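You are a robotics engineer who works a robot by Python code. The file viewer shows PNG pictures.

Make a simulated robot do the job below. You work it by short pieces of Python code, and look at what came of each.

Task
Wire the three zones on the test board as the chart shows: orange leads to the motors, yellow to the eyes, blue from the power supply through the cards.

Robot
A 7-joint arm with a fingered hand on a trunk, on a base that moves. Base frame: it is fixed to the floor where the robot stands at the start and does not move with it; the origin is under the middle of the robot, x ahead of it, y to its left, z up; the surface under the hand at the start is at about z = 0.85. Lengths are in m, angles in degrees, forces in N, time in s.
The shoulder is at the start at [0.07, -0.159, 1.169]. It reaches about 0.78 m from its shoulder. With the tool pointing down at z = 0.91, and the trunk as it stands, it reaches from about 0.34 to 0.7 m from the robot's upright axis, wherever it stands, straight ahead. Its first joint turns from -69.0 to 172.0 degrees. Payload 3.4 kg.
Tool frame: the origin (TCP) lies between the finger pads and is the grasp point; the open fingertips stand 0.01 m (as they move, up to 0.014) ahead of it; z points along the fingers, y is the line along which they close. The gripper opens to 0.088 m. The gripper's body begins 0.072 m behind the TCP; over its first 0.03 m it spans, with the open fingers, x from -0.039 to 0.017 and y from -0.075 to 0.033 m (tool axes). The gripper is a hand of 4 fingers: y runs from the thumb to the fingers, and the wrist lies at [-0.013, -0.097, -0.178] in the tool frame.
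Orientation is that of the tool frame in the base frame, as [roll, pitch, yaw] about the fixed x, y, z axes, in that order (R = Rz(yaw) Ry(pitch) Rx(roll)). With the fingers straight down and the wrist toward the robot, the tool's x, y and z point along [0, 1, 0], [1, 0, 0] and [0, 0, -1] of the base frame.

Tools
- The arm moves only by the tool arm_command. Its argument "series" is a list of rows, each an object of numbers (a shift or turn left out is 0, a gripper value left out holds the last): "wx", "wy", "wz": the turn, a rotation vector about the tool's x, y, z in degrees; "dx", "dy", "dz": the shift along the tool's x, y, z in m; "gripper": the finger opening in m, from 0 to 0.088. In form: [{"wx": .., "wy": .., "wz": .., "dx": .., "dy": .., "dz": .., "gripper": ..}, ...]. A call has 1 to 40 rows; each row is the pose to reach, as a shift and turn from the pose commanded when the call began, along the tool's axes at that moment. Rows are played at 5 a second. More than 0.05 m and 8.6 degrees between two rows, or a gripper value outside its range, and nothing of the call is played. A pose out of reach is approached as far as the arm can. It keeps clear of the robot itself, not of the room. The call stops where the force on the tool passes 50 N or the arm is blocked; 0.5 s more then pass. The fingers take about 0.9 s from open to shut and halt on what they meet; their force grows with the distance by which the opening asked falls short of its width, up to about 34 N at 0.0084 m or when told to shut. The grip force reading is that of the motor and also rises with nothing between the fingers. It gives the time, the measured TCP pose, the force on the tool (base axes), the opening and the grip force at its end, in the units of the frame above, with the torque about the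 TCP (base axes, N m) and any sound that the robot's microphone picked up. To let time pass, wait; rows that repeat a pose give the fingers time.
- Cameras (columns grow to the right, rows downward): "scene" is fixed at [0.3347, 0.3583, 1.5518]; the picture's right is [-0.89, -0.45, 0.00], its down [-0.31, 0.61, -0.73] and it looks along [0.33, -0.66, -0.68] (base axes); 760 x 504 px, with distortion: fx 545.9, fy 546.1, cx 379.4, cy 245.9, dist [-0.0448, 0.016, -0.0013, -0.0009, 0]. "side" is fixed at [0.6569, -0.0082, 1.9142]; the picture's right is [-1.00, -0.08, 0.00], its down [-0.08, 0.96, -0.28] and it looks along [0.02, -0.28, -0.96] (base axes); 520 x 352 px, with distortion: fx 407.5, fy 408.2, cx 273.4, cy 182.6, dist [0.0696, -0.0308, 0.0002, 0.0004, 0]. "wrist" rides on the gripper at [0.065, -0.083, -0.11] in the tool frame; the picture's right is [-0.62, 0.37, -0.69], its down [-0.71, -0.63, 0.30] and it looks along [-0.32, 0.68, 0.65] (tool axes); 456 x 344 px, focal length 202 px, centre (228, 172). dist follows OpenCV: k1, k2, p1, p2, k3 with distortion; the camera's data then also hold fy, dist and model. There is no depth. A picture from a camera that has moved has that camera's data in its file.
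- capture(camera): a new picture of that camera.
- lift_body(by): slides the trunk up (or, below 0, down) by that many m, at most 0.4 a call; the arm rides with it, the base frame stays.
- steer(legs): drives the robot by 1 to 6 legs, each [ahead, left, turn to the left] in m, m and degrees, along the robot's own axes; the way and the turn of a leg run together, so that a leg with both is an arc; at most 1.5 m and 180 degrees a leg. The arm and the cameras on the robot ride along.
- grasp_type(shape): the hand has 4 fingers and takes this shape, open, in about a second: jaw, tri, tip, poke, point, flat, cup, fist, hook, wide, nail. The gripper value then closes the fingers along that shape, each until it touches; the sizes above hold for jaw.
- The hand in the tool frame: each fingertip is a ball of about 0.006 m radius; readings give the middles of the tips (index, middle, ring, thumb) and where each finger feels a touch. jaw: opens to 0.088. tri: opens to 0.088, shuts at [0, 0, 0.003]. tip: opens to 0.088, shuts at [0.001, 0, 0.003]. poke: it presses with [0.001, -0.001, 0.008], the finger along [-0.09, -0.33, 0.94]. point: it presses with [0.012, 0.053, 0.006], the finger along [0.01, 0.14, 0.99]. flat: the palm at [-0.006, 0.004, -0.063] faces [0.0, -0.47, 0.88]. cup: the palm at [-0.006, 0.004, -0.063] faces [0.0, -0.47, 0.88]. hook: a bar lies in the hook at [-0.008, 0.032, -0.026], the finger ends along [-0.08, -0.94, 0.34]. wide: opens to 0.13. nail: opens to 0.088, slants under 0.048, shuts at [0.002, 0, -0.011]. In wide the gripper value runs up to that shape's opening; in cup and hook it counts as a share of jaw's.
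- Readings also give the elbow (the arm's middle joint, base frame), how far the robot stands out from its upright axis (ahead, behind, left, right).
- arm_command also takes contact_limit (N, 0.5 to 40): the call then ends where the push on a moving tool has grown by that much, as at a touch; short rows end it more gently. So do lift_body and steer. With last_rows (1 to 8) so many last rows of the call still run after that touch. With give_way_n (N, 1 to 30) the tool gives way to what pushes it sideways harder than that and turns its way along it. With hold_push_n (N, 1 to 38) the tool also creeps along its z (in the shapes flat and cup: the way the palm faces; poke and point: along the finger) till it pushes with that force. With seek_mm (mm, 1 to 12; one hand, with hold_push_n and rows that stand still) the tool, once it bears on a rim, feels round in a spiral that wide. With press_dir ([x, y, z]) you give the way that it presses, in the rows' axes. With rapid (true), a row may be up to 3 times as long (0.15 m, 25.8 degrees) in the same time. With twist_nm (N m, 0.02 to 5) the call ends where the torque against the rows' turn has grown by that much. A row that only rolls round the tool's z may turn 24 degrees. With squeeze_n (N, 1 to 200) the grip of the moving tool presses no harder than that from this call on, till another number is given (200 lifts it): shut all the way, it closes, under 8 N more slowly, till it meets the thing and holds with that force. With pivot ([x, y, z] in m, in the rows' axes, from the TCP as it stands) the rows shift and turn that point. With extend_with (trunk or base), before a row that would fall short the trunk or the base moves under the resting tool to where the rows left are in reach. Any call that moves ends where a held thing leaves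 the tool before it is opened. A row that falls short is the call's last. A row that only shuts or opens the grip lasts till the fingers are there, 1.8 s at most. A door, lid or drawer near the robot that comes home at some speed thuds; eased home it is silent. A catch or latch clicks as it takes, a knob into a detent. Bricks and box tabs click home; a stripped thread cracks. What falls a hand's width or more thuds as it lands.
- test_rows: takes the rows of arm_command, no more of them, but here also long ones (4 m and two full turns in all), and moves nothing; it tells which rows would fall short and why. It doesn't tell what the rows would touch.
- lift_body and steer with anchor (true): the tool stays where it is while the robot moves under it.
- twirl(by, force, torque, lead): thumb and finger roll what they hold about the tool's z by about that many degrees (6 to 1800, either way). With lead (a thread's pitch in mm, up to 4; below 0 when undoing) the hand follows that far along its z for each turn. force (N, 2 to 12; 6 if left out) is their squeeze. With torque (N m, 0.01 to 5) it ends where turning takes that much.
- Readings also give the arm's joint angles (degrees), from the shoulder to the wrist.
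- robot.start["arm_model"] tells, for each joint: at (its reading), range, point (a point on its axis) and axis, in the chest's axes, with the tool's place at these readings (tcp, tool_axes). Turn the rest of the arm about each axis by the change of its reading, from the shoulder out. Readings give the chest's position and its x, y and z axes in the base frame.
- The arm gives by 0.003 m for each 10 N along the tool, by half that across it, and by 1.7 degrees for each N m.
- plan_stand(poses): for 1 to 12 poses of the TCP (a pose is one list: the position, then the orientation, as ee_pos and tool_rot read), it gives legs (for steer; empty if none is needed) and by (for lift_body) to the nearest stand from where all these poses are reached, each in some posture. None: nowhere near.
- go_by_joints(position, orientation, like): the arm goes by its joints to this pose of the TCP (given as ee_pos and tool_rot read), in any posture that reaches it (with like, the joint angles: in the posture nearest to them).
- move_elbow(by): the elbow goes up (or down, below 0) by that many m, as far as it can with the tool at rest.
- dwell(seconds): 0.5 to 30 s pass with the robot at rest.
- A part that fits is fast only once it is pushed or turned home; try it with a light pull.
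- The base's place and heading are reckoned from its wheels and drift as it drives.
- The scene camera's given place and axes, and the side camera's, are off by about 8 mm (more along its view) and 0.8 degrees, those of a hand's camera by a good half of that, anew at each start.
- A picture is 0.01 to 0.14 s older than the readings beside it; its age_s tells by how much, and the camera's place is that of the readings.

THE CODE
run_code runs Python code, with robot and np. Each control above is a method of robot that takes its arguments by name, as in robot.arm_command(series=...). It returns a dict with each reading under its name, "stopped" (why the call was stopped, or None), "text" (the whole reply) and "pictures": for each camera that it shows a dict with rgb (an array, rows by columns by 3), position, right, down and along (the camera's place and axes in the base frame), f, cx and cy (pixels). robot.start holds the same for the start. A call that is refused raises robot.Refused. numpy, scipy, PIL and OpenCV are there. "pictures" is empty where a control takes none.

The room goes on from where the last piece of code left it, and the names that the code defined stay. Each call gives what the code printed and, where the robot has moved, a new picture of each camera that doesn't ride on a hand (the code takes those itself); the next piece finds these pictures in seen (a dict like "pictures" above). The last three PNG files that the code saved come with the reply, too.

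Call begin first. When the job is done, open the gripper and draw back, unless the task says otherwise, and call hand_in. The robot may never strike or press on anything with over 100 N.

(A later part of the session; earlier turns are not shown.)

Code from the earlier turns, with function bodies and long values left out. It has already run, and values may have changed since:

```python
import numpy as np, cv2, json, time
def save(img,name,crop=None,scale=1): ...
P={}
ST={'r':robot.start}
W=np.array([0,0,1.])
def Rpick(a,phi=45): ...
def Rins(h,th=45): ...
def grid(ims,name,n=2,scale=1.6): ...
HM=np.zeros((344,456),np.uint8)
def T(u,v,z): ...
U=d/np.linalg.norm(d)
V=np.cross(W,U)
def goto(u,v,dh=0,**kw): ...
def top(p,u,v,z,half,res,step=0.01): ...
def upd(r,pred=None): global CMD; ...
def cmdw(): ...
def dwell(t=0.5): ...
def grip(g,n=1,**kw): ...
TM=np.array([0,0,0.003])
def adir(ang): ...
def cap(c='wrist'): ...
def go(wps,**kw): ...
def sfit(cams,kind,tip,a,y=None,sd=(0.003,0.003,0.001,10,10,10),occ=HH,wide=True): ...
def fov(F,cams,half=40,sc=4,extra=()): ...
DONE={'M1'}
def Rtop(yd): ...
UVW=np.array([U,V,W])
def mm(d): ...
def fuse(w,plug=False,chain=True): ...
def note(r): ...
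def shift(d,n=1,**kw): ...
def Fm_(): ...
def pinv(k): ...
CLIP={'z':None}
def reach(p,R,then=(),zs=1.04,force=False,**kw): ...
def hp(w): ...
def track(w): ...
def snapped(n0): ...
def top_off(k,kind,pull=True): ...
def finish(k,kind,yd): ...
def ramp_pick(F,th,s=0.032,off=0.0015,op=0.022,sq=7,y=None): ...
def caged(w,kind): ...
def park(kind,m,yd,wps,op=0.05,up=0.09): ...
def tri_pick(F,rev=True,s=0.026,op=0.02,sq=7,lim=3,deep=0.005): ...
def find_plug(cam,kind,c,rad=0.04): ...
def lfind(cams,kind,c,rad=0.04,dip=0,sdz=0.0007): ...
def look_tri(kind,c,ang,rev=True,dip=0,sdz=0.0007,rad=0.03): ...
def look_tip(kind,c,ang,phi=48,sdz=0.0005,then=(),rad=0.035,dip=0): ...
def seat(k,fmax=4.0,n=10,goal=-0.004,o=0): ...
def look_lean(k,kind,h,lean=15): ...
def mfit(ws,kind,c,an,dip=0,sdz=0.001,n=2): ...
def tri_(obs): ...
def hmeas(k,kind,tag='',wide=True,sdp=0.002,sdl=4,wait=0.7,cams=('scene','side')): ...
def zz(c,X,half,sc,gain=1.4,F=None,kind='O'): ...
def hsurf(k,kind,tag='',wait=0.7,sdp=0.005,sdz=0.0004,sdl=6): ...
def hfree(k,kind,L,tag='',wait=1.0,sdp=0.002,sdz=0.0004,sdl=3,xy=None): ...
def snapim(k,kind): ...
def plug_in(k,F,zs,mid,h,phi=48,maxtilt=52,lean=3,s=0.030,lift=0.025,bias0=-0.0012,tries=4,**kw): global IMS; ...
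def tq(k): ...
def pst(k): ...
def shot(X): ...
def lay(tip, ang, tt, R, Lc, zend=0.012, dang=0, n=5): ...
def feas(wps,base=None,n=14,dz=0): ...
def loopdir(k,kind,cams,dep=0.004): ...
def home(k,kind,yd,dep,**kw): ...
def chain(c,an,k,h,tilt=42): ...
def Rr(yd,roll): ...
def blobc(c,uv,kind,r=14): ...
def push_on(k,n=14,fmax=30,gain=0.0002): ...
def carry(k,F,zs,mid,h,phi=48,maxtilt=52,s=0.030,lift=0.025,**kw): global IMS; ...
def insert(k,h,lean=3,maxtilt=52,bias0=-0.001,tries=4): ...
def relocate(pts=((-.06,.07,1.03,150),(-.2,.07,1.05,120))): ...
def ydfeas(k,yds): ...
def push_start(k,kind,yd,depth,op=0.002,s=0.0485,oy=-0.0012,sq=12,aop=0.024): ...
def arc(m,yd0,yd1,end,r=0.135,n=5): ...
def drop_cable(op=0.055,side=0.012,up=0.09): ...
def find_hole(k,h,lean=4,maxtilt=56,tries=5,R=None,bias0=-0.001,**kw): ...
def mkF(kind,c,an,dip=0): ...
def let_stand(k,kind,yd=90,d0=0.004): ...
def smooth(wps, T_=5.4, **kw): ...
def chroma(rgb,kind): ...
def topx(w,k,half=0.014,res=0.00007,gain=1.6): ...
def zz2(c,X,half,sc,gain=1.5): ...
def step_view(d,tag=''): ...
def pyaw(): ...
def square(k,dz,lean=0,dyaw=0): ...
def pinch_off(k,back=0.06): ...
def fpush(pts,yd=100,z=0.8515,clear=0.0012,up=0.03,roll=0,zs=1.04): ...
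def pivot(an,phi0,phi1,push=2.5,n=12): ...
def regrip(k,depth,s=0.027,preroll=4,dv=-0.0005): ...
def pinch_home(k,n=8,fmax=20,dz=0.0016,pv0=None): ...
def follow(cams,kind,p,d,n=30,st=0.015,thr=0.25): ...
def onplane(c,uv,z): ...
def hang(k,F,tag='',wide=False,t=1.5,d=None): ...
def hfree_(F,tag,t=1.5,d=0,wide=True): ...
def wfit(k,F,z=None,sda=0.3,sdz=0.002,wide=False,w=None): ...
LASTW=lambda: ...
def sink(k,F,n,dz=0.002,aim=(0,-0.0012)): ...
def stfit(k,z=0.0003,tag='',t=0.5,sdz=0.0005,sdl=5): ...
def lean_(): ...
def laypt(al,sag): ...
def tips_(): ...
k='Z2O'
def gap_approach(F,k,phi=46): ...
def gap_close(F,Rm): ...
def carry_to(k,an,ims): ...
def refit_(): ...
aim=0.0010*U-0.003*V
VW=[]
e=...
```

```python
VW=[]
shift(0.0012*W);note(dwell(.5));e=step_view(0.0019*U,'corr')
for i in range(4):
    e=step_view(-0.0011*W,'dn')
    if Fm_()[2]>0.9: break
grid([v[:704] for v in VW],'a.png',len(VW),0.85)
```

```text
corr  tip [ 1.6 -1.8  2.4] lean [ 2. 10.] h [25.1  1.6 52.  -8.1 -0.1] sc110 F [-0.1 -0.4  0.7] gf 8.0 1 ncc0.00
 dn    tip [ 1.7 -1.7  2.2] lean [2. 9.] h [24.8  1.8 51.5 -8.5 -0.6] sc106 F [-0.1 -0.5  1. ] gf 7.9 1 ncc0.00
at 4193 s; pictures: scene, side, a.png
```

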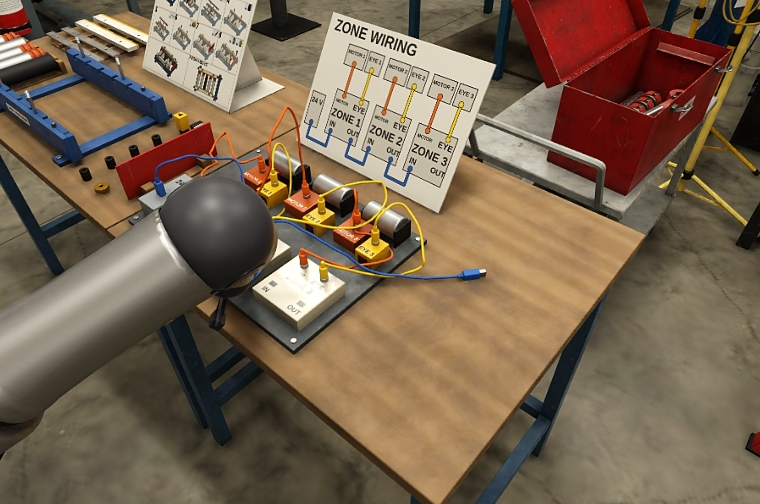

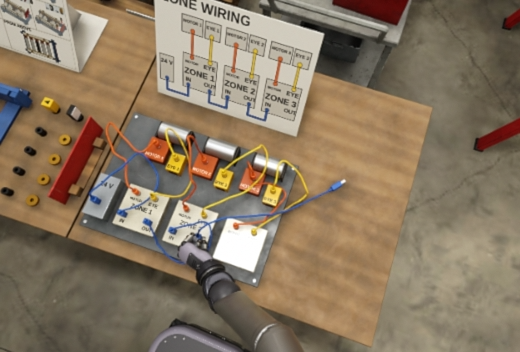

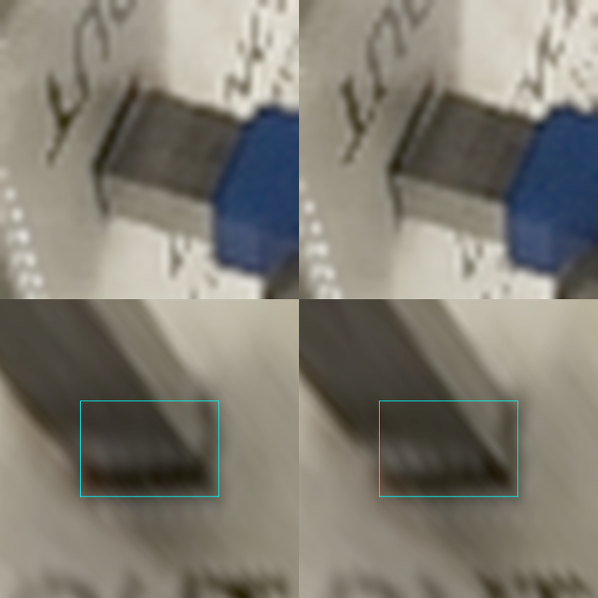

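```python
VW=[]
shift(0.0012*W);note(dwell(.5));e=step_view(-0.0016*V,'corr')
for i in range(4):
    e=step_view(-0.0011*W,'dn');print(mm(pinv(k)))
    if Fm_()[2]>0.9: break
grid([v[:704] for v in VW],'a.png',len(VW),0.85)
```

```text
corr  tip [ 2.2 -4.2  3.3] lean [ 2. 10.] h [25.4  2.  52.  -7.8 -0.6] sc111 F [ 0.1  0.3 -0.3] gf 8.3 1 ncc0.00
 dn    tip [ 2.1 -4.1  2.7] lean [3. 8.] h [25.1  2.1 50.9 -7.2 -0.3] sc103 F [-0.1 -0.2 -0.3] gf 7.7 1 ncc0.00
[ 3.5 -0.4 27.5]
 dn    tip [ 2.8 -4.2  1.5] lean [1. 7.] h [25.1  1.9 49.7 -9.3 -0.7] sc98 F [-0.   0.2  1.6] gf 7.3 1 ncc0.00
[ 3.4 -1.  26.4]
at 4198 s; pictures: scene, side, a.png
```

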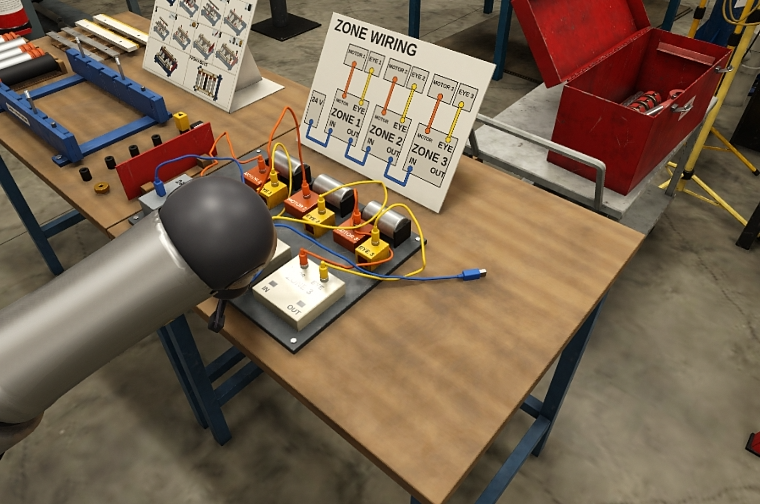

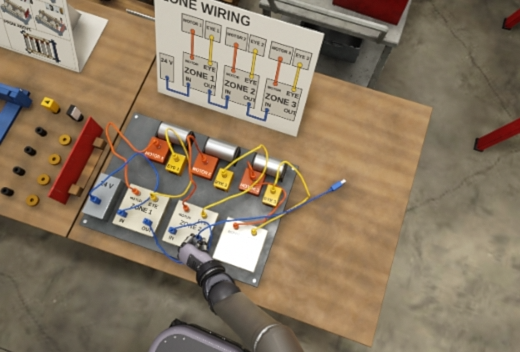

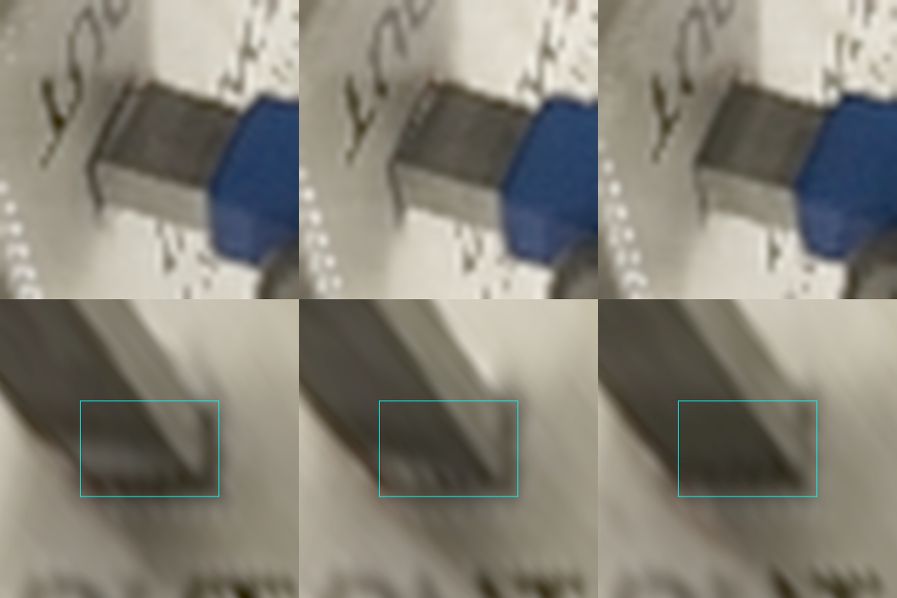

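```python
VW=[]
e=step_view(-0.0015*V-0.0004*W,'up');print(mm(pinv(k)),tips_())
e=step_view(-0.0012*V-0.0003*U-0.0008*W,'up');print(mm(pinv(k)),tips_())
for i in range(2):
    e=step_view(-0.0014*W,'dn');print(mm(pinv(k)),tips_())
    if Fm_()[2]>5: break
grid([v[:704] for v in VW],'a.png',len(VW),0.85)
```

```text
up    tip [ 2.1 -3.   1. ] lean [1. 4.] h [ 24.7   1.4  46.  -10.   -0.5] sc102 F [1.1 0.5 1.5] gf 8.1 1 ncc0.00
[ 2.4 -1.5 25.7] [[0.8, 8.9, 3.8], [-0.8, -11.3, 3.2]]
 up    tip [ 1.5 -2.2  0.5] lean [ 2. -1.] h [24.1  1.4 41.3 -8.8  0.5] sc105 F [-0.   0.   1.9] gf 8.3 1 ncc0.00
[ 2.3 -2.6 24.6] [[0.8, 8.9, 3.8], [-0.8, -11.3, 3.2]]
 dn    tip [ 1.3 -2.   0.7] lean [ 2. -2.] h [23.7  0.9 40.9 -9.2  0.4] sc103 F [0.  0.2 4.8] gf 7.8 1 ncc0.00
[ 2.  -2.7 24.4] [[0.8, 10.0, 4.1], [-2.4, -11.0, 3.5]]
 dn    tip [ 1.3 -2.3  0.8] lean [ 1. -1.] h [23.6  0.8 41.5 -9.6 -0.4] sc105 F [0.7 0.1 5.3] gf 7.9 1 ncc0.00
[ 1.9 -2.8 24.4] [[0.8, 10.0, 4.1], [-1.0, -11.3, 3.9]]
at 4202 s; pictures: scene, side, a.png
```

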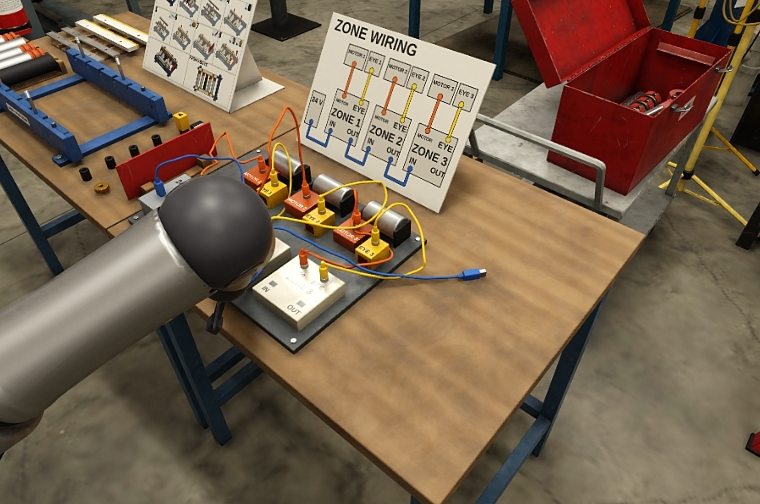

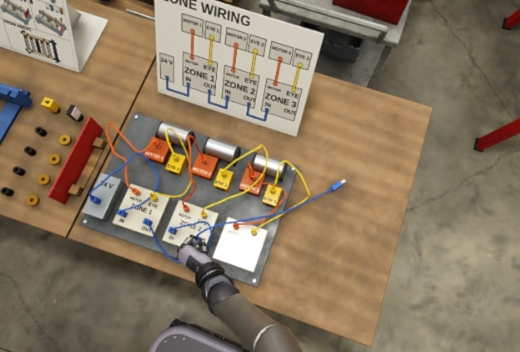

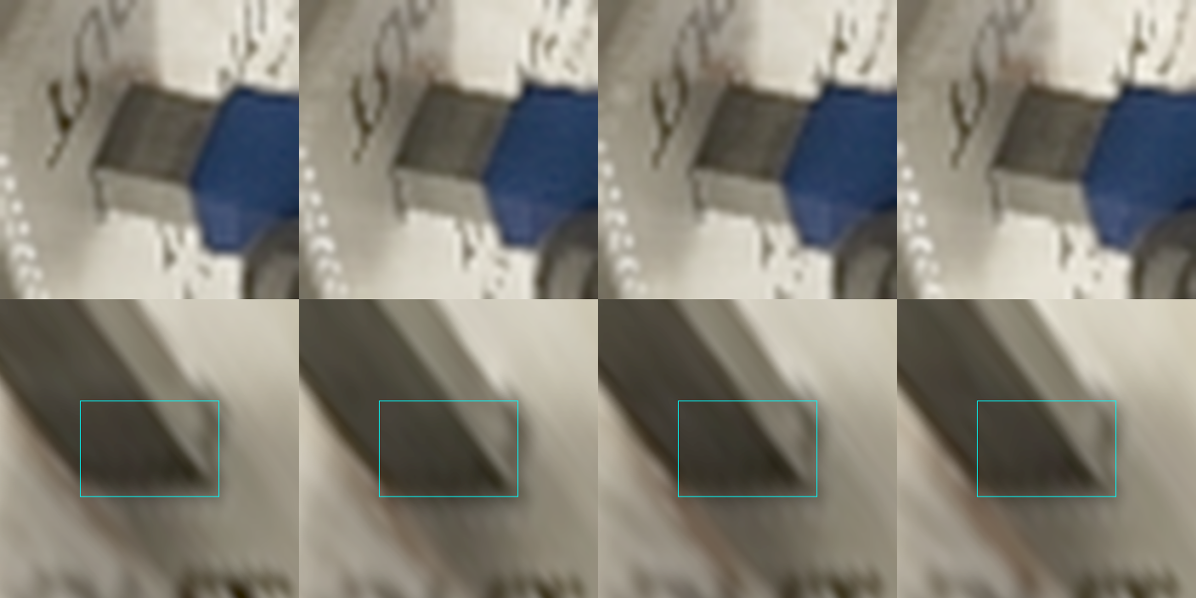

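```python
VW=[]
grip(0.0,1,squeeze_n=10)
for d in([-.0009,0,-.0004],[0,.001,-.0003],[.0015,0,-.0003],[0,-.0015,0]):
    e=step_view(UVW.T@np.array(d),'rock');print(mm(pinv(k)),tips_(),'yaw %.1f'%pyaw())
    if Fm_()[2]>8 or pinv(k)[2]<0.0228: break
grid([v[:704] for v in VW],'a.png',len(VW),0.85)
```

```text
rock  tip [ 0.5 -0.7 -0. ] lean [ 4. -5.] h [22.9  0.9 37.5 -7.2 -1.6] sc93 F [1.8 0.8 3.5] gf 10.1 1 ncc0.00
[ 1.9 -2.7 22.7] [[1.2, 9.1, 4.4], [-2.3, -11.2, 2.5]] yaw 0.8
at 4203 s; pictures: scene, side, a.png
```

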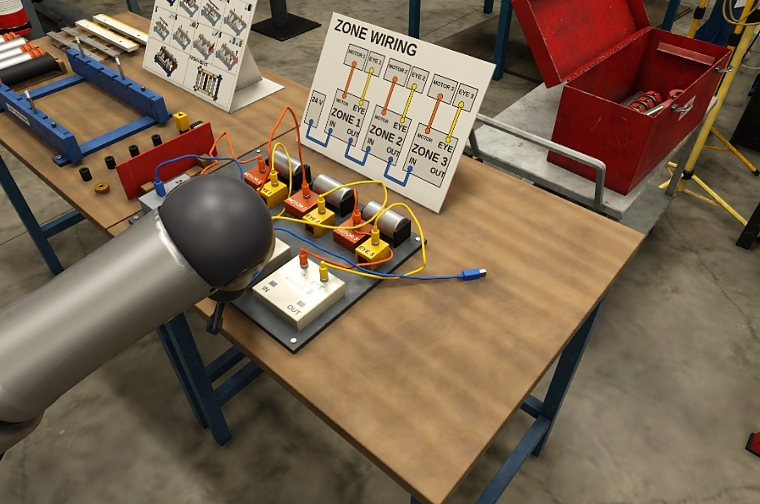

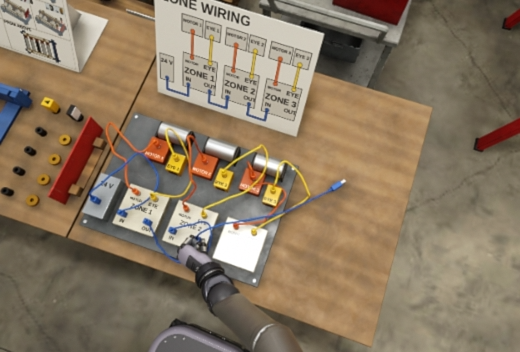

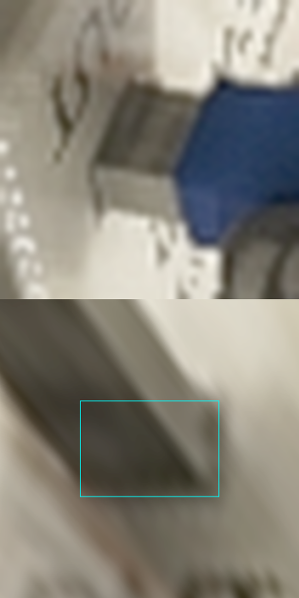

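```python
VW=[]
for i in range(3):
    e=step_view(-0.0015*W+(0.0004*V+0.0003*U if i==0 else 0),'dn');print(mm(pinv(k)),tips_())
    if Fm_()[2]>6.5: break
grid([v[:704] for v in VW],'a.png',len(VW),0.85)
```

```text
dn    tip [ 1.2 -2.2 -2.8] lean [ 1. -0.] h [23.6  0.8 42.3 -9.5 -1.1] sc84 F [1.8 0.5 4. ] gf 9.8 1 ncc0.00
[ 1.7 -2.3 20.8] [[2.6, 9.1, 3.2], [-1.3, -10.6, 3.0]]
 dn    tip [ 1.2 -2.1 -3.3] lean [1. 1.] h [23.4  0.7 43.1 -9.5 -2. ] sc80 F [1.3 0.8 5.7] gf 9.6 1 ncc0.00
[ 1.7 -1.8 20.1] [[2.6, 9.1, 3.2], [-1.3, -10.6, 3.0]]
 dn    tip [ 1.2 -2.5 -4. ] lean [1. 3.] h [23.6  0.6 45.4 -9.9 -0.7] sc76 F [1.7 0.1 7.4] gf 10.3 1 ncc0.00
[ 1.5 -1.5 19.5] [[1.9, 9.9, 4.1], [-1.3, -10.6, 3.0]]
at 4207 s; pictures: scene, side, a.png
```

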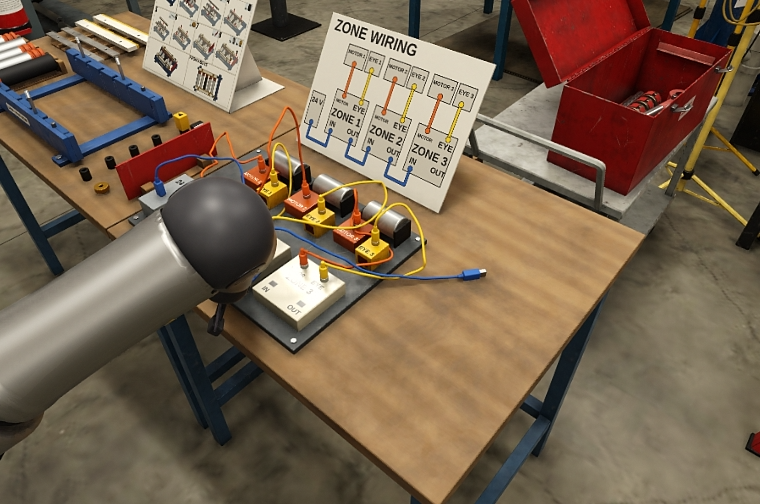

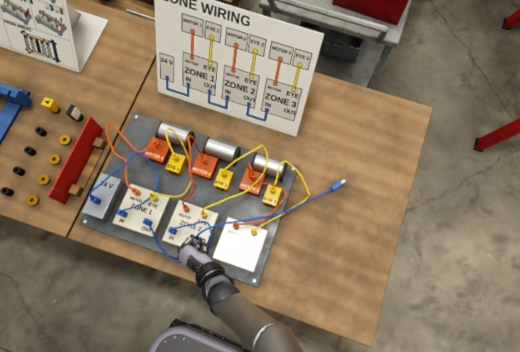

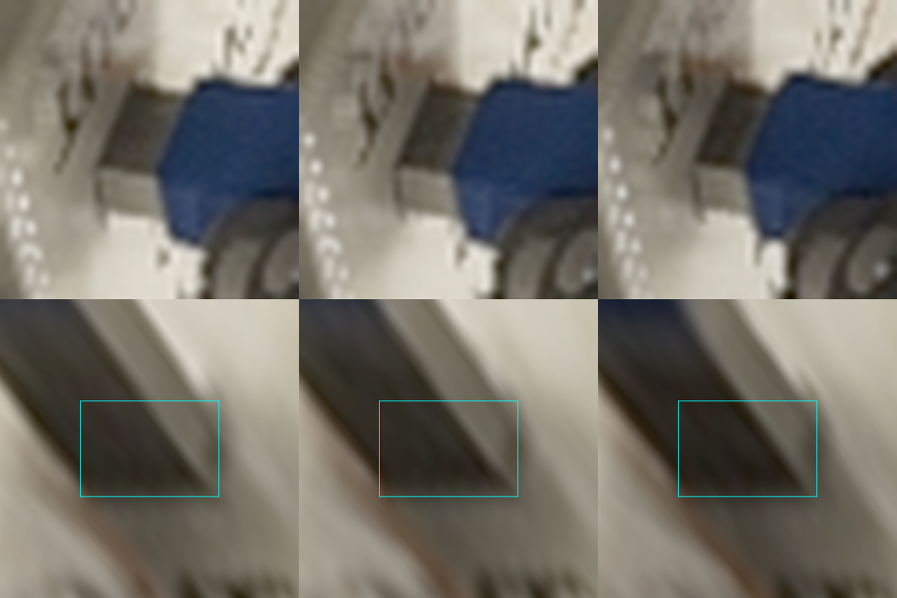

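```python
VW=[]
shift(0.002*W,2);note(grip(0.021,2));note(dwell(.5));w=fuse(cap(),chain=False);X=w['tool'][0]+w['tool'][1]@TM
R1=Rins(adir(90),40);p,R=cmdw();go([(p+R@TM+0.002*W-R1@TM,R1)],quiet=True,step=0.003,astep=2);note(dwell(.5));w=fuse(cap(),chain=False);print(w['ks']);CLIP['z']=P[k][2]
try: F=sfit([w],'B',P[k]-0.0045*W,-W,U,sd=(.001,.001,.002,2,2,1),occ=HM,wide=True)
finally: CLIP['z']=None
X=w['tool'][0]+w['tool'][1]@TM;print('tip',mm(F['tip']-P[k]),np.round(-np.degrees(UVW[:2]@F['a']),1),'sc',F['sc'],'pinch',mm(X-P[k]))
grid([cv2.resize(fov(F,[w],45,5),(450,450)),cv2.resize(topx(w,k),(450,450))],'a.png',2,1)
```

```text
['Z3I']
tip [-0.1  0.1 -4.6] [1.4 0.9] sc 140.79977746053788 pinch [ 0.8 -1.4 20.9]
at 4212 s; pictures: scene, side, a.png
```

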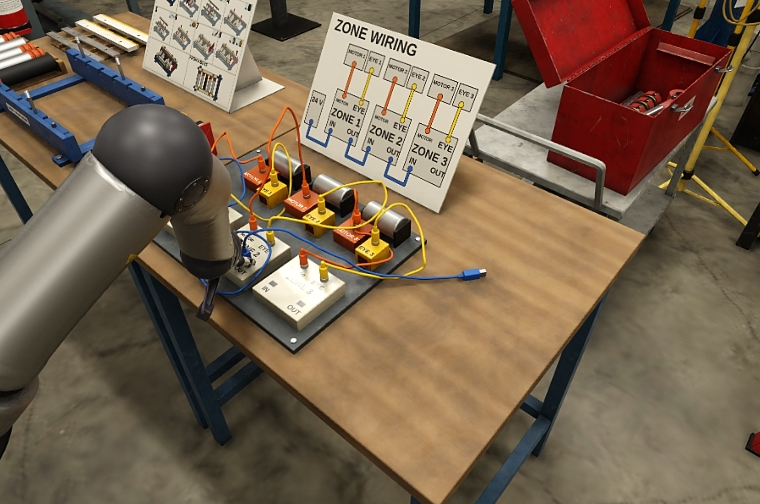

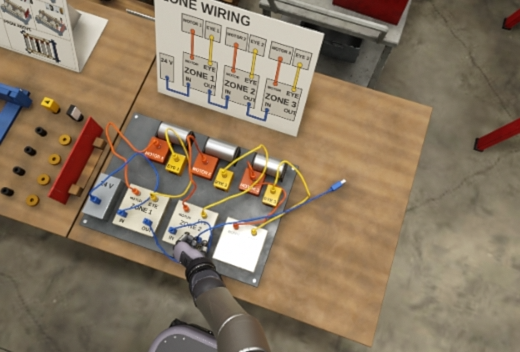

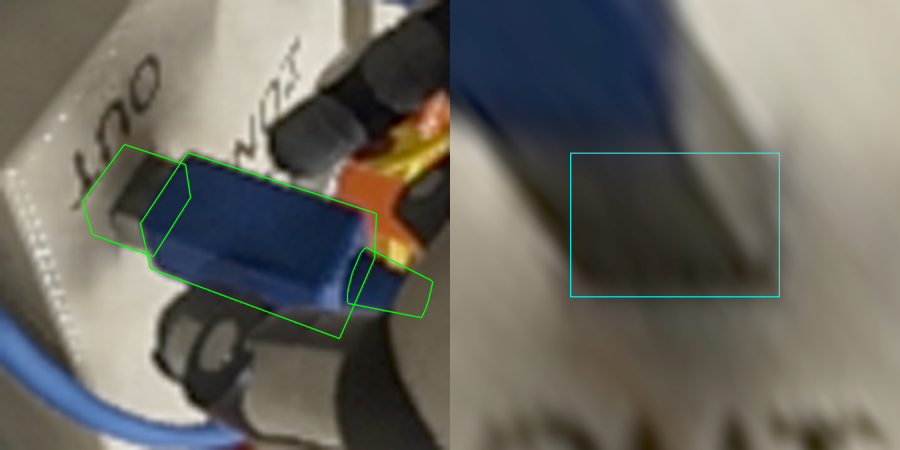

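```python
VW=[]
regrip(k,0.0046,dv=-0.0002,preroll=3);e=step_view(np.zeros(3),'grip');print(mm(pinv(k)))
ok=pinch_home(k,8,20,pv0=UVW.T@np.array([0.0004,-0.0006,0]));print(ok)
grid([v[:352] for v in VW],'a.png',len(VW),0.55)
```

```text
F [0.1 0.7 0.3] [[0.3, 6.3, 2.7], None, None, [-0.6, -8.9, 1.7]]
 grip  tip [ 1.1 -2.7 -3.8] lean [0. 2.] h [26.7  1.5 41.5 -3.2  0.5] sc100 F [ 0.7  0.5 -0.4] gf 6.2 1 ncc0.00
[ 1.2 -1.9 22.9]
 push  tip [ 1.5 -2.7 -3.8] lean [0. 1.] h [26.4  2.3 41.1 -3.4  0.7] sc96 F [0.3 0.6 0.5] gf 8.3 1 ncc0.00
    pin [ 1.6 -2.1 22.6] [[1, 6, 3], None, None, [0, -9, 2]]
 push  tip [ 0.6 -1.  -3.9] lean [ 0. -2.] h [25.5  2.1 38.4 -3.2  1.5] sc99 F [1.1 0.  4.2] gf 8.2 1 ncc0.00
    pin [ 0.7 -1.7 21.6] [[1, 6, 3], None, None, [0, -9, 2]]
 push  tip [ 1.  -1.9 -3.6] lean [0. 1.] h [25.1  2.5 41.1 -3.2  2.3] sc96 F [ 0.5 -0.8  4.7] gf 10.9 1 ncc0.00
    pin [ 1.1 -1.5 21.5] [[1, 6, 3], None, None, [0, -9, 2]]
 push  tip [ 0.9 -2.  -3.9] lean [-0.  1.] h [24.8  2.5 41.7 -3.6  2.4] sc89 F [ 1.4 -0.3  7.8] gf 11.5 1 ncc0.00
    pin [ 0.8 -1.3 20.9] [[0, 6, 3], None, None, [0, -9, 2]]
 push  tip [ 0.7 -1.8 -4.9] lean [-0.  1.] h [24.6  2.6 41.5 -3.9  1.7] sc73 F [ 2.7 -0.3 10.8] gf 14.7 1 ncc0.00
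    pin [ 0.6 -1.3 19.7] [[1, 6, 3], None, None, [0, -10, 2]]
 push  tip [ 0.5 -1.1 -5.1] lean [0. 0.] h [24.1  2.6 40.5 -3.5  2.6] sc70 F [ 2.8 -0.4 12.6] gf 17.8 1 ncc0.00
    pin [ 0.5 -1.  18.9] [[0, 6, 2], None, None, [1, -8, 2]]
   HEARD snap
 push  tip [ 0.3  0.6 -8.9] lean [ 0. -6.] h [24.4  3.4 34.4 -3.2  2.9] sc51 F [ 2.9 -0.   8.8] gf 19.7 1 ncc0.00
    pin [ 0.4 -1.8 15.4] [[1, 6, 3], None, None, [-1, -10, 2]]
SNAP
True
at 4226 s; pictures: scene, side, a.png
```

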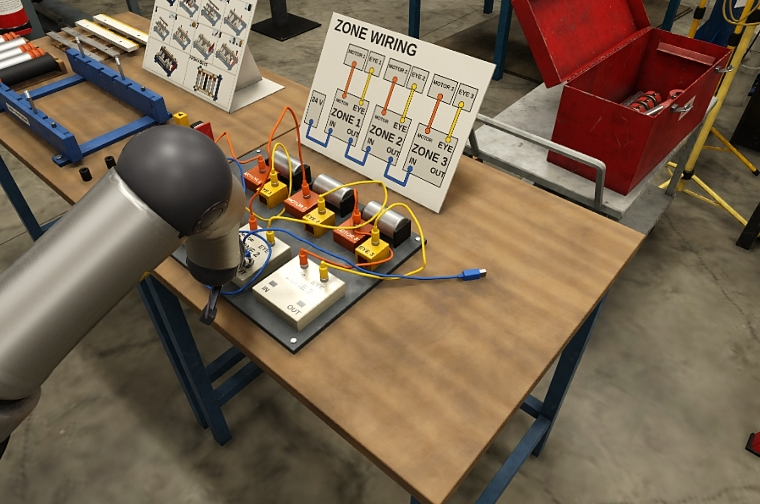

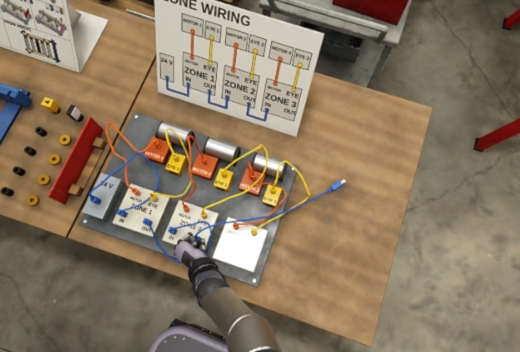

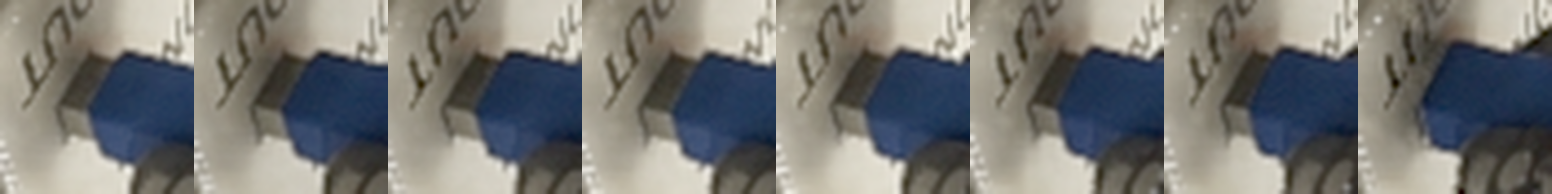

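```python
ims=pinch_off(k,0.045);grid(ims,'a.png',2,1);print(sorted(DONE),np.round(Fm_(),1))
r=shift(0.08*W-0.02*V,8,contact_limit=2.5);note(dwell(0.5));print(r['stopped'])
go([(T(-.08,-.01,1.04),Rpick(adir(-140),-10)),(T(0.0,0.03,1.05),Rtop(110))],quiet=True);upd(robot.grasp_type(shape='tri'));grip(0.02,2);dwell(.5)
w=fuse(cap(),chain=False);save(w['rgb'],'b.png',scale=2.2)
```

```text
pull [ 2.7 -0.3 -2.3] z 20.8 True
['E1', 'E2', 'E3', 'M1', 'M2', 'M3', 'PS', 'Z1E', 'Z1I', 'Z1M', 'Z1O', 'Z2E', 'Z2I', 'Z2M', 'Z2O', 'Z3E', 'Z3M'] [ 0.4 -0.2 -0. ]
None
at 4252 s; pictures: scene, side, a.png, b.png
```

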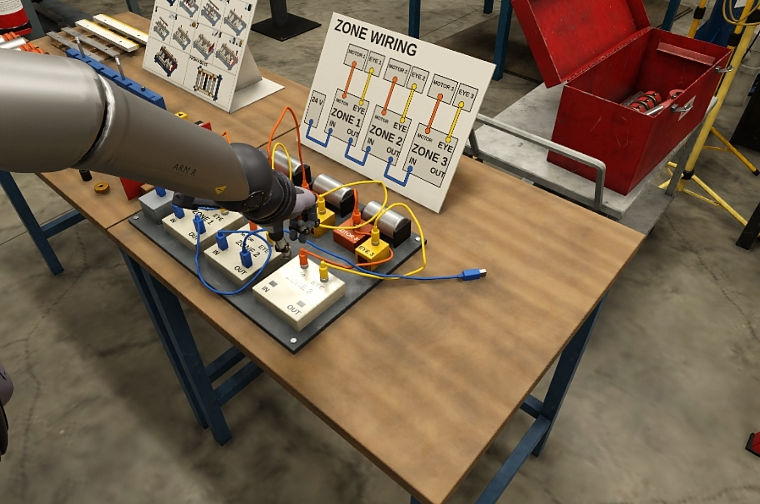

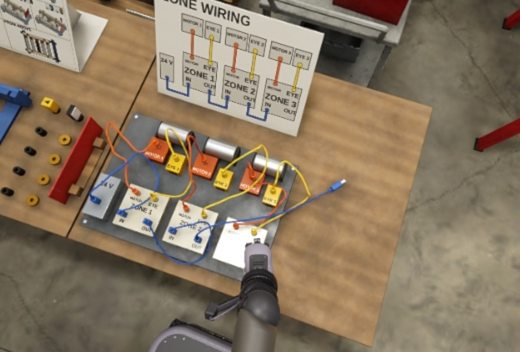

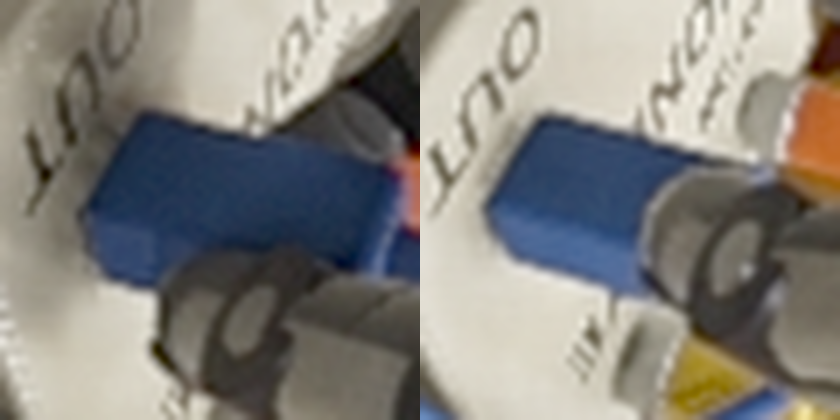

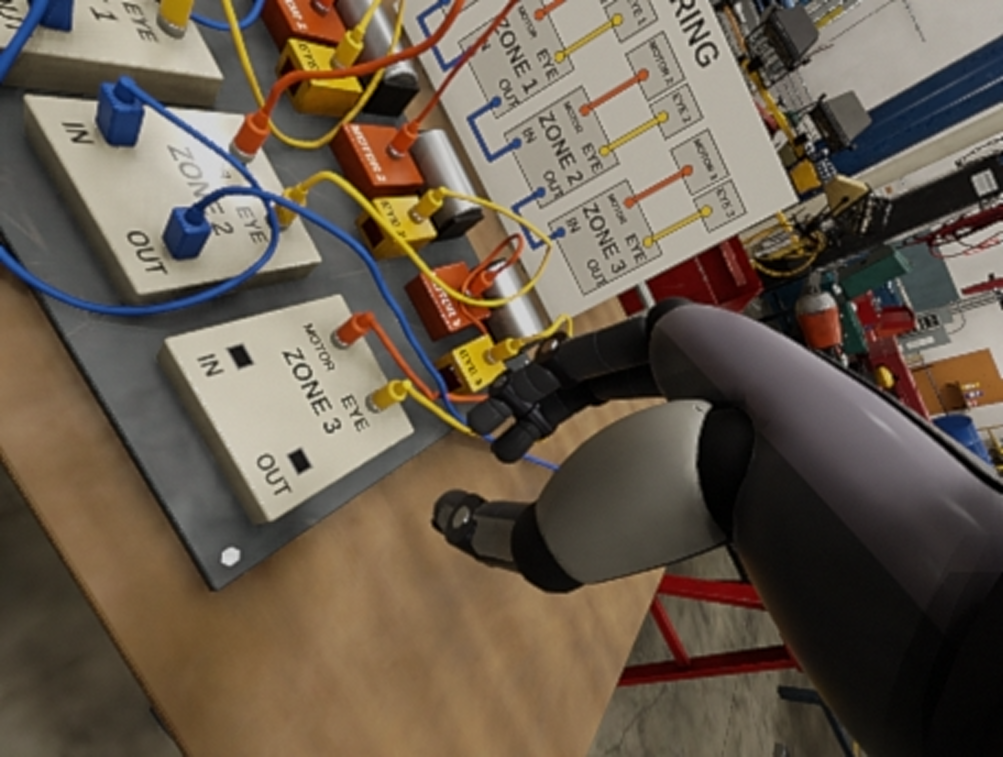

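```python
go([(T(0.10,0.12,1.03),Rtop(120))],quiet=True);dwell(.5);w=fuse(cap(),chain=False);s=cap('scene');sd_=cap('side');print(w['ks'])
save(w['rgb'],'a.png',scale=2.4);save(s['rgb'],'b.png',crop=(230,170,510,330),scale=5);save(top(sd_,0,.17,.87,(0.22,0.17),0.0004,0.05),'c.png')
```

```text
['Z3O']
at 4254 s; pictures: scene, side, a.png, b.png, c.png
```

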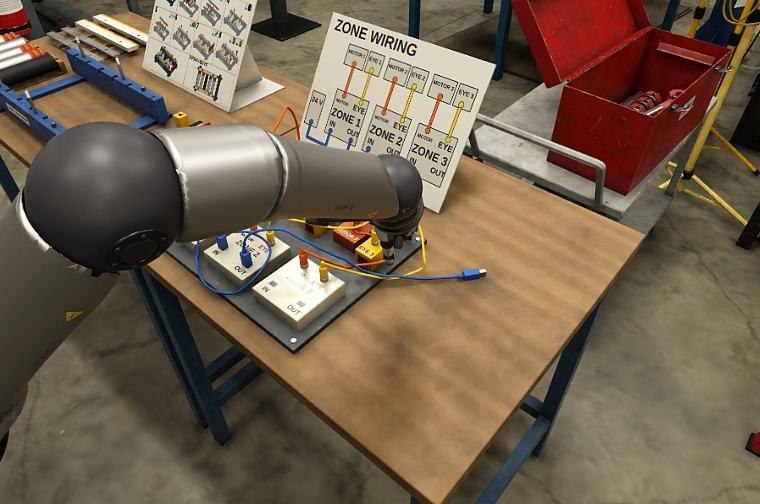

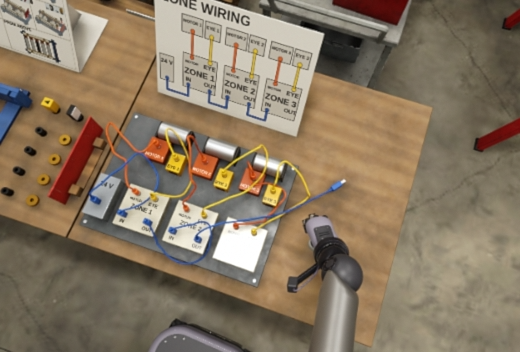

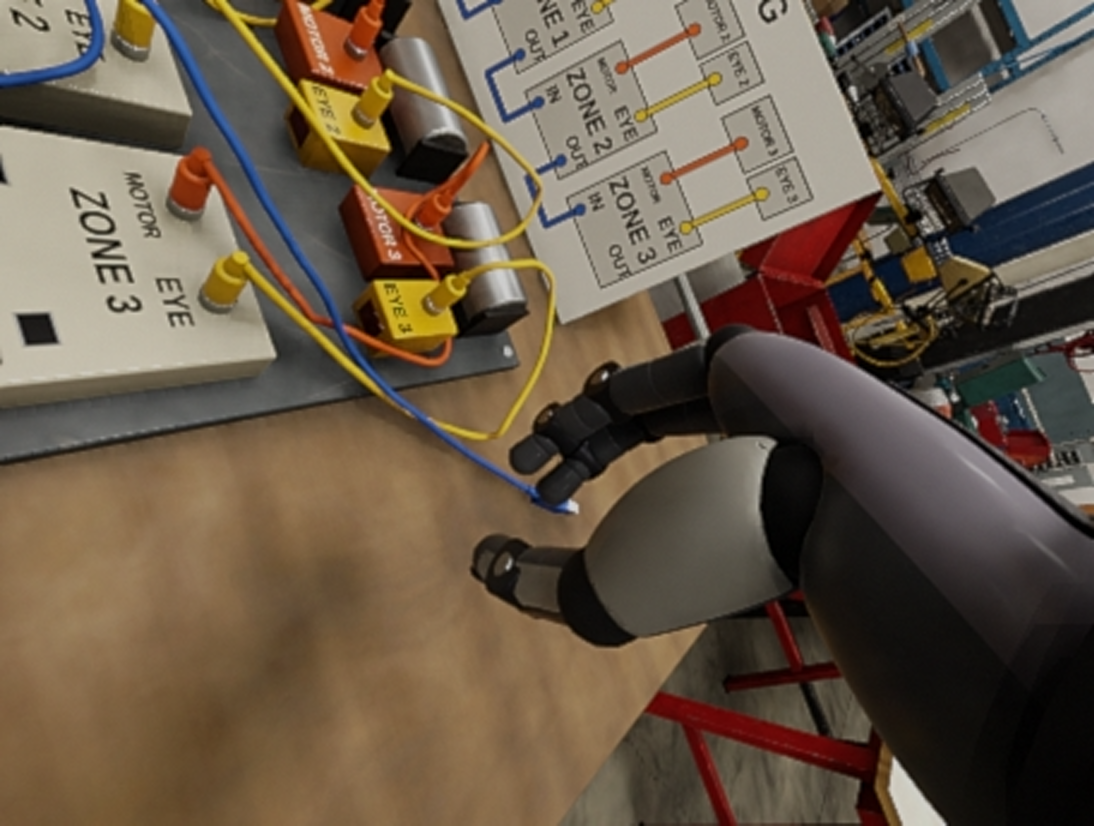

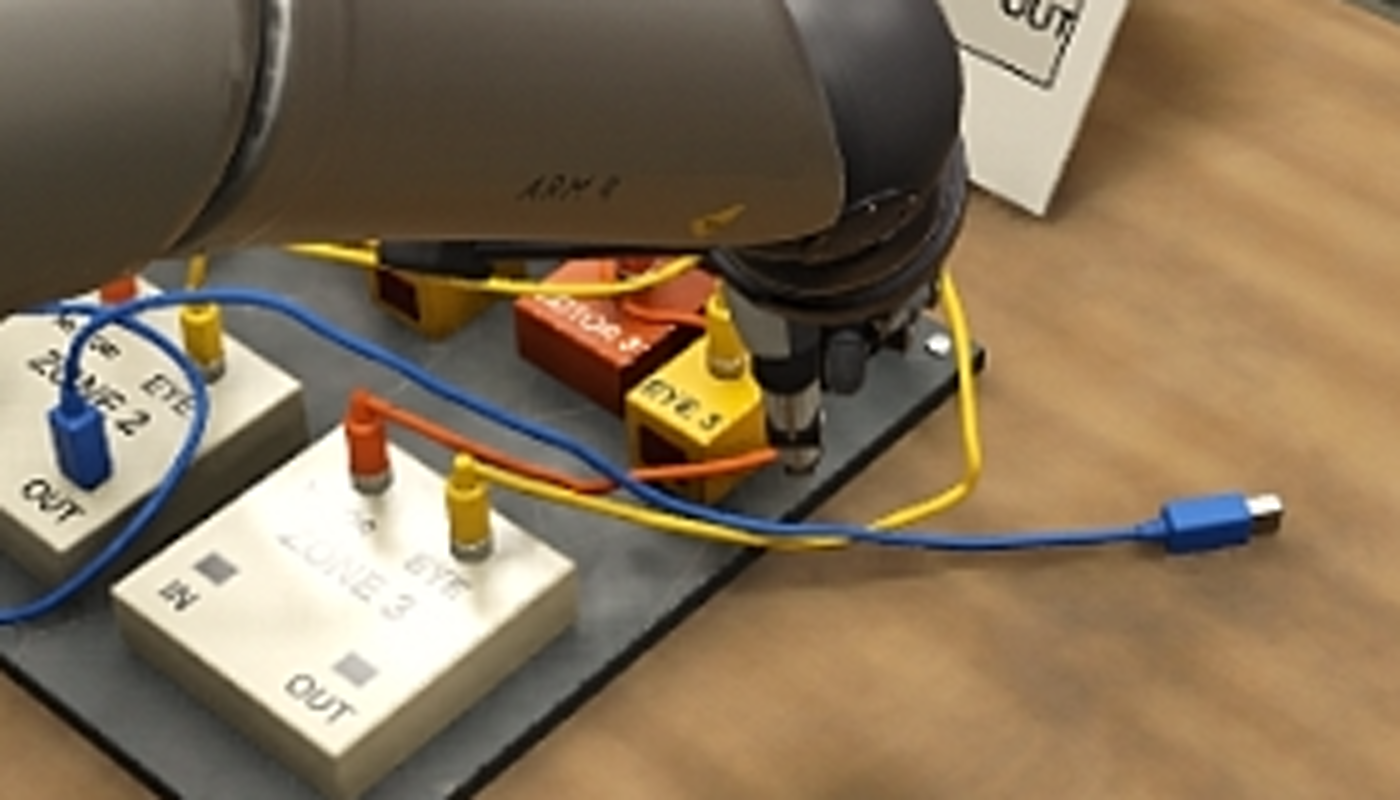

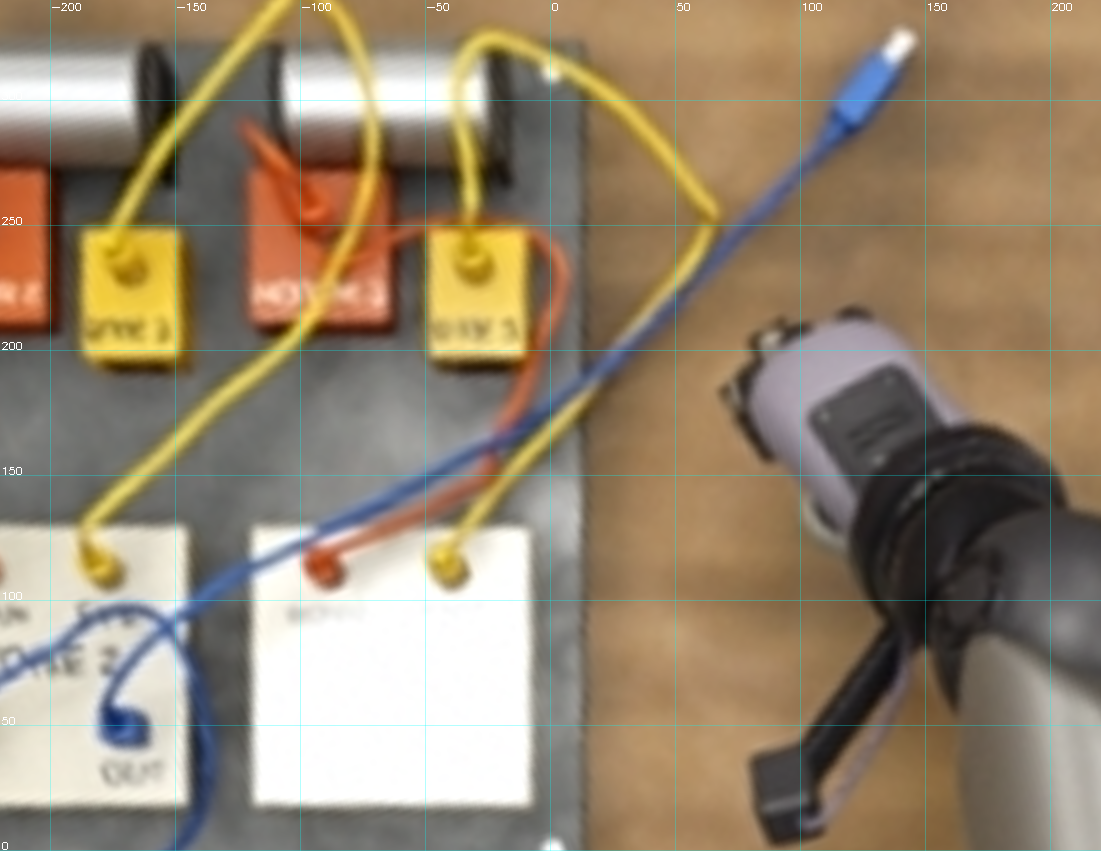

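```python
for B in((-.135,-.45),(-.05,-.42),(0,-.40),(0,-.45),(.05,-.38),(.1,-.42)):
    o0=feas([(T(.128,.305,.92),Rtop(142)),(T(.128,.305,.857),Rtop(142)),(T(.15,.2,.90),Rtop(100))],B)
    o1=[round(feas([(T(.128,.305,.857),Rtop(142)),(T(.16,.2,.90),Rtop(100)),(T(.16,.09,.89),Rtop(y1)),(T(.16,.09,.857),Rtop(y1))],B)[0]) for y1 in(30,45,60)]
    o2=[round(feas([(T(.16,.09,.89),Rtop(y1+180)),(T(.16,.09,.857),Rtop(y1+180)),(T(.13,.04,.89),Rtop(170)),(T(.09,.02,.857),Rtop(110))],B)[0]) for y1 in(30,45,60)]
    o3=[round(feas(chain((.09,.02,.857),an,'Z3I',90),B)[0]) for an in(-175,-160,-145)]
    print(B,round(o0[0]),o1,o2,o3)
```

```text
(-0.135, -0.45) -9 [-9, -9, -9] [-9, -9, -9] [24, 24, 24]
(-0.05, -0.42) -9 [-9, -9, -9] [19, 19, 0] [21, 21, 21]
(0, -0.4) -9 [-9, -9, -9] [15, 15, 15] [21, 22, 2]
(0, -0.45) -9 [-9, -9, -9] [26, 19, -9] [30, 22, 17]
(0.05, -0.38) -9 [-9, -9, -9] [13, 13, 13] [15, 23, 21]
(0.1, -0.42) -9 [-9, -9, -9] [25, -1, 3] [21, 15, 7]
at 4254 s; pictures: none, as the robot has not moved
```

```python
print({k_:v for k_,v in ST['r'].items() if 'stand' in k_ or 'out' in k_});print(ST['r']['text'][-700:])
for B in((0,-.34),(-.05,-.31),(0,-.30),(.05,-.30),(.1,-.30),(.15,-.32),(.2,-.30)):
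    o0=feas([(T(.128,.305,.92),Rtop(142)),(T(.128,.305,.857),Rtop(142)),(T(.15,.2,.90),Rtop(100))],B)
    o1=[round(feas([(T(.128,.305,.857),Rtop(142)),(T(.16,.2,.90),Rtop(100)),(T(.16,.11,.89),Rtop(y1)),(T(.16,.11,.857),Rtop(y1))],B)[0]) for y1 in(30,45,60)]
    print(B,round(o0[0]),o1)
```

```text
{'stands out': [0.628, 0.25, 0.253, 0.33]}
time_s: 4253.6
ee_pos: [0.6075, -0.1957, 1.0308]
tool_rot: [-179.8, 0.3, 19.4]
contact_force: [0.2, -0.2, -0.6]
mean force: [0.31, -0.26, 0.25]
torque: [0.01, -0.01, -0.02]
gripper_width: 0.0212
gripper_force: 0.0
shape: tri
fingertips: [[0.0069, 0.0157, 0.0028], [-0.0068, 0.0162, 0.0032], [-0.021, -0.0061, -0.0464], [0.0005, -0.0162, 0.0015]]
joint angles: [143.8, 23.4, 5.0, 88.7, 9.9, -28.5, -56.1]
elbow: [0.6164, 0.1451, 1.345]
trunk travel left (down, up): [-0.778, 0.062]
robot x, y, heading: [0.9415, 0.3227, -103.7]
stands out: [0.628, 0.25, 0.253, 0.33]
chest position: [0.9346, 0.3194, 1.1556]
chest axes: [[-0.2376, -0.9714, -0.0007], [0.9714, -0.2376, 0.0012], [-0.0014, -0.0004, 1.0]]
(0, -0.34) 38 [26, 22, 19]
(-0.05, -0.31) 33 [19, 14, 11]
(0, -0.3) 29 [18, 13, 6]
(0.05, -0.3) 29 [17, 17, -1]
(0.1, -0.3) 11 [15, 22, 17]
(0.15, -0.32) 0 [0, 5, 19]
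(0.2, -0.3) 24 [-9, 11, 22]
at 4254 s; pictures: none, as the robot has not moved
```

```python
go([(T(0.02,0.0,1.08),Rtop(120))],quiet=True);goto(0,-.345)
relocate(((.04,.05,1.04,130),(0.0,.06,1.06,120)))
then=[(T(.128,.305,.857),Rtop(142)),(T(.16,.2,.90),Rtop(100)),(T(.16,.11,.89),Rtop(35)),(T(.16,.11,.857),Rtop(35))]
go([(T(.10,.15,1.05),Rtop(130))],quiet=True)
reach(T(.135,.30,.93),Rtop(142),then);dwell(.5);w=fuse(cap(),chain=False);print(w['ks'],ST['r']['joint angles'])
F=mfit([w],'B',(.129,.307,.857),52,sdz=.0004);save(fov(F,[w],40,6),'a.png');save(w['rgb'],'b.png',scale=2)
```

```text
base [ 0.0034 -0.3425  0.    ] -107.59881685980798 None
reloc 4 rms 0.49 d [ 0.6 -0.3  0.4] dyaw -0.01
base [ 0.0039 -0.3428  0.    ] -107.61012465796352
[] [100.7, 26.2, 54.2, 54.6, -33.7, -43.7, -50.5]
B centre [0.1261 0.3085 0.8574] ang/dip [51.2  0.8] y [ 0.78 -0.63  0.02] sc 107 sg [0.5 0.6 0.4 1.2 2.2 2.1]
at 4267 s; pictures: scene, side, a.png, b.png
```

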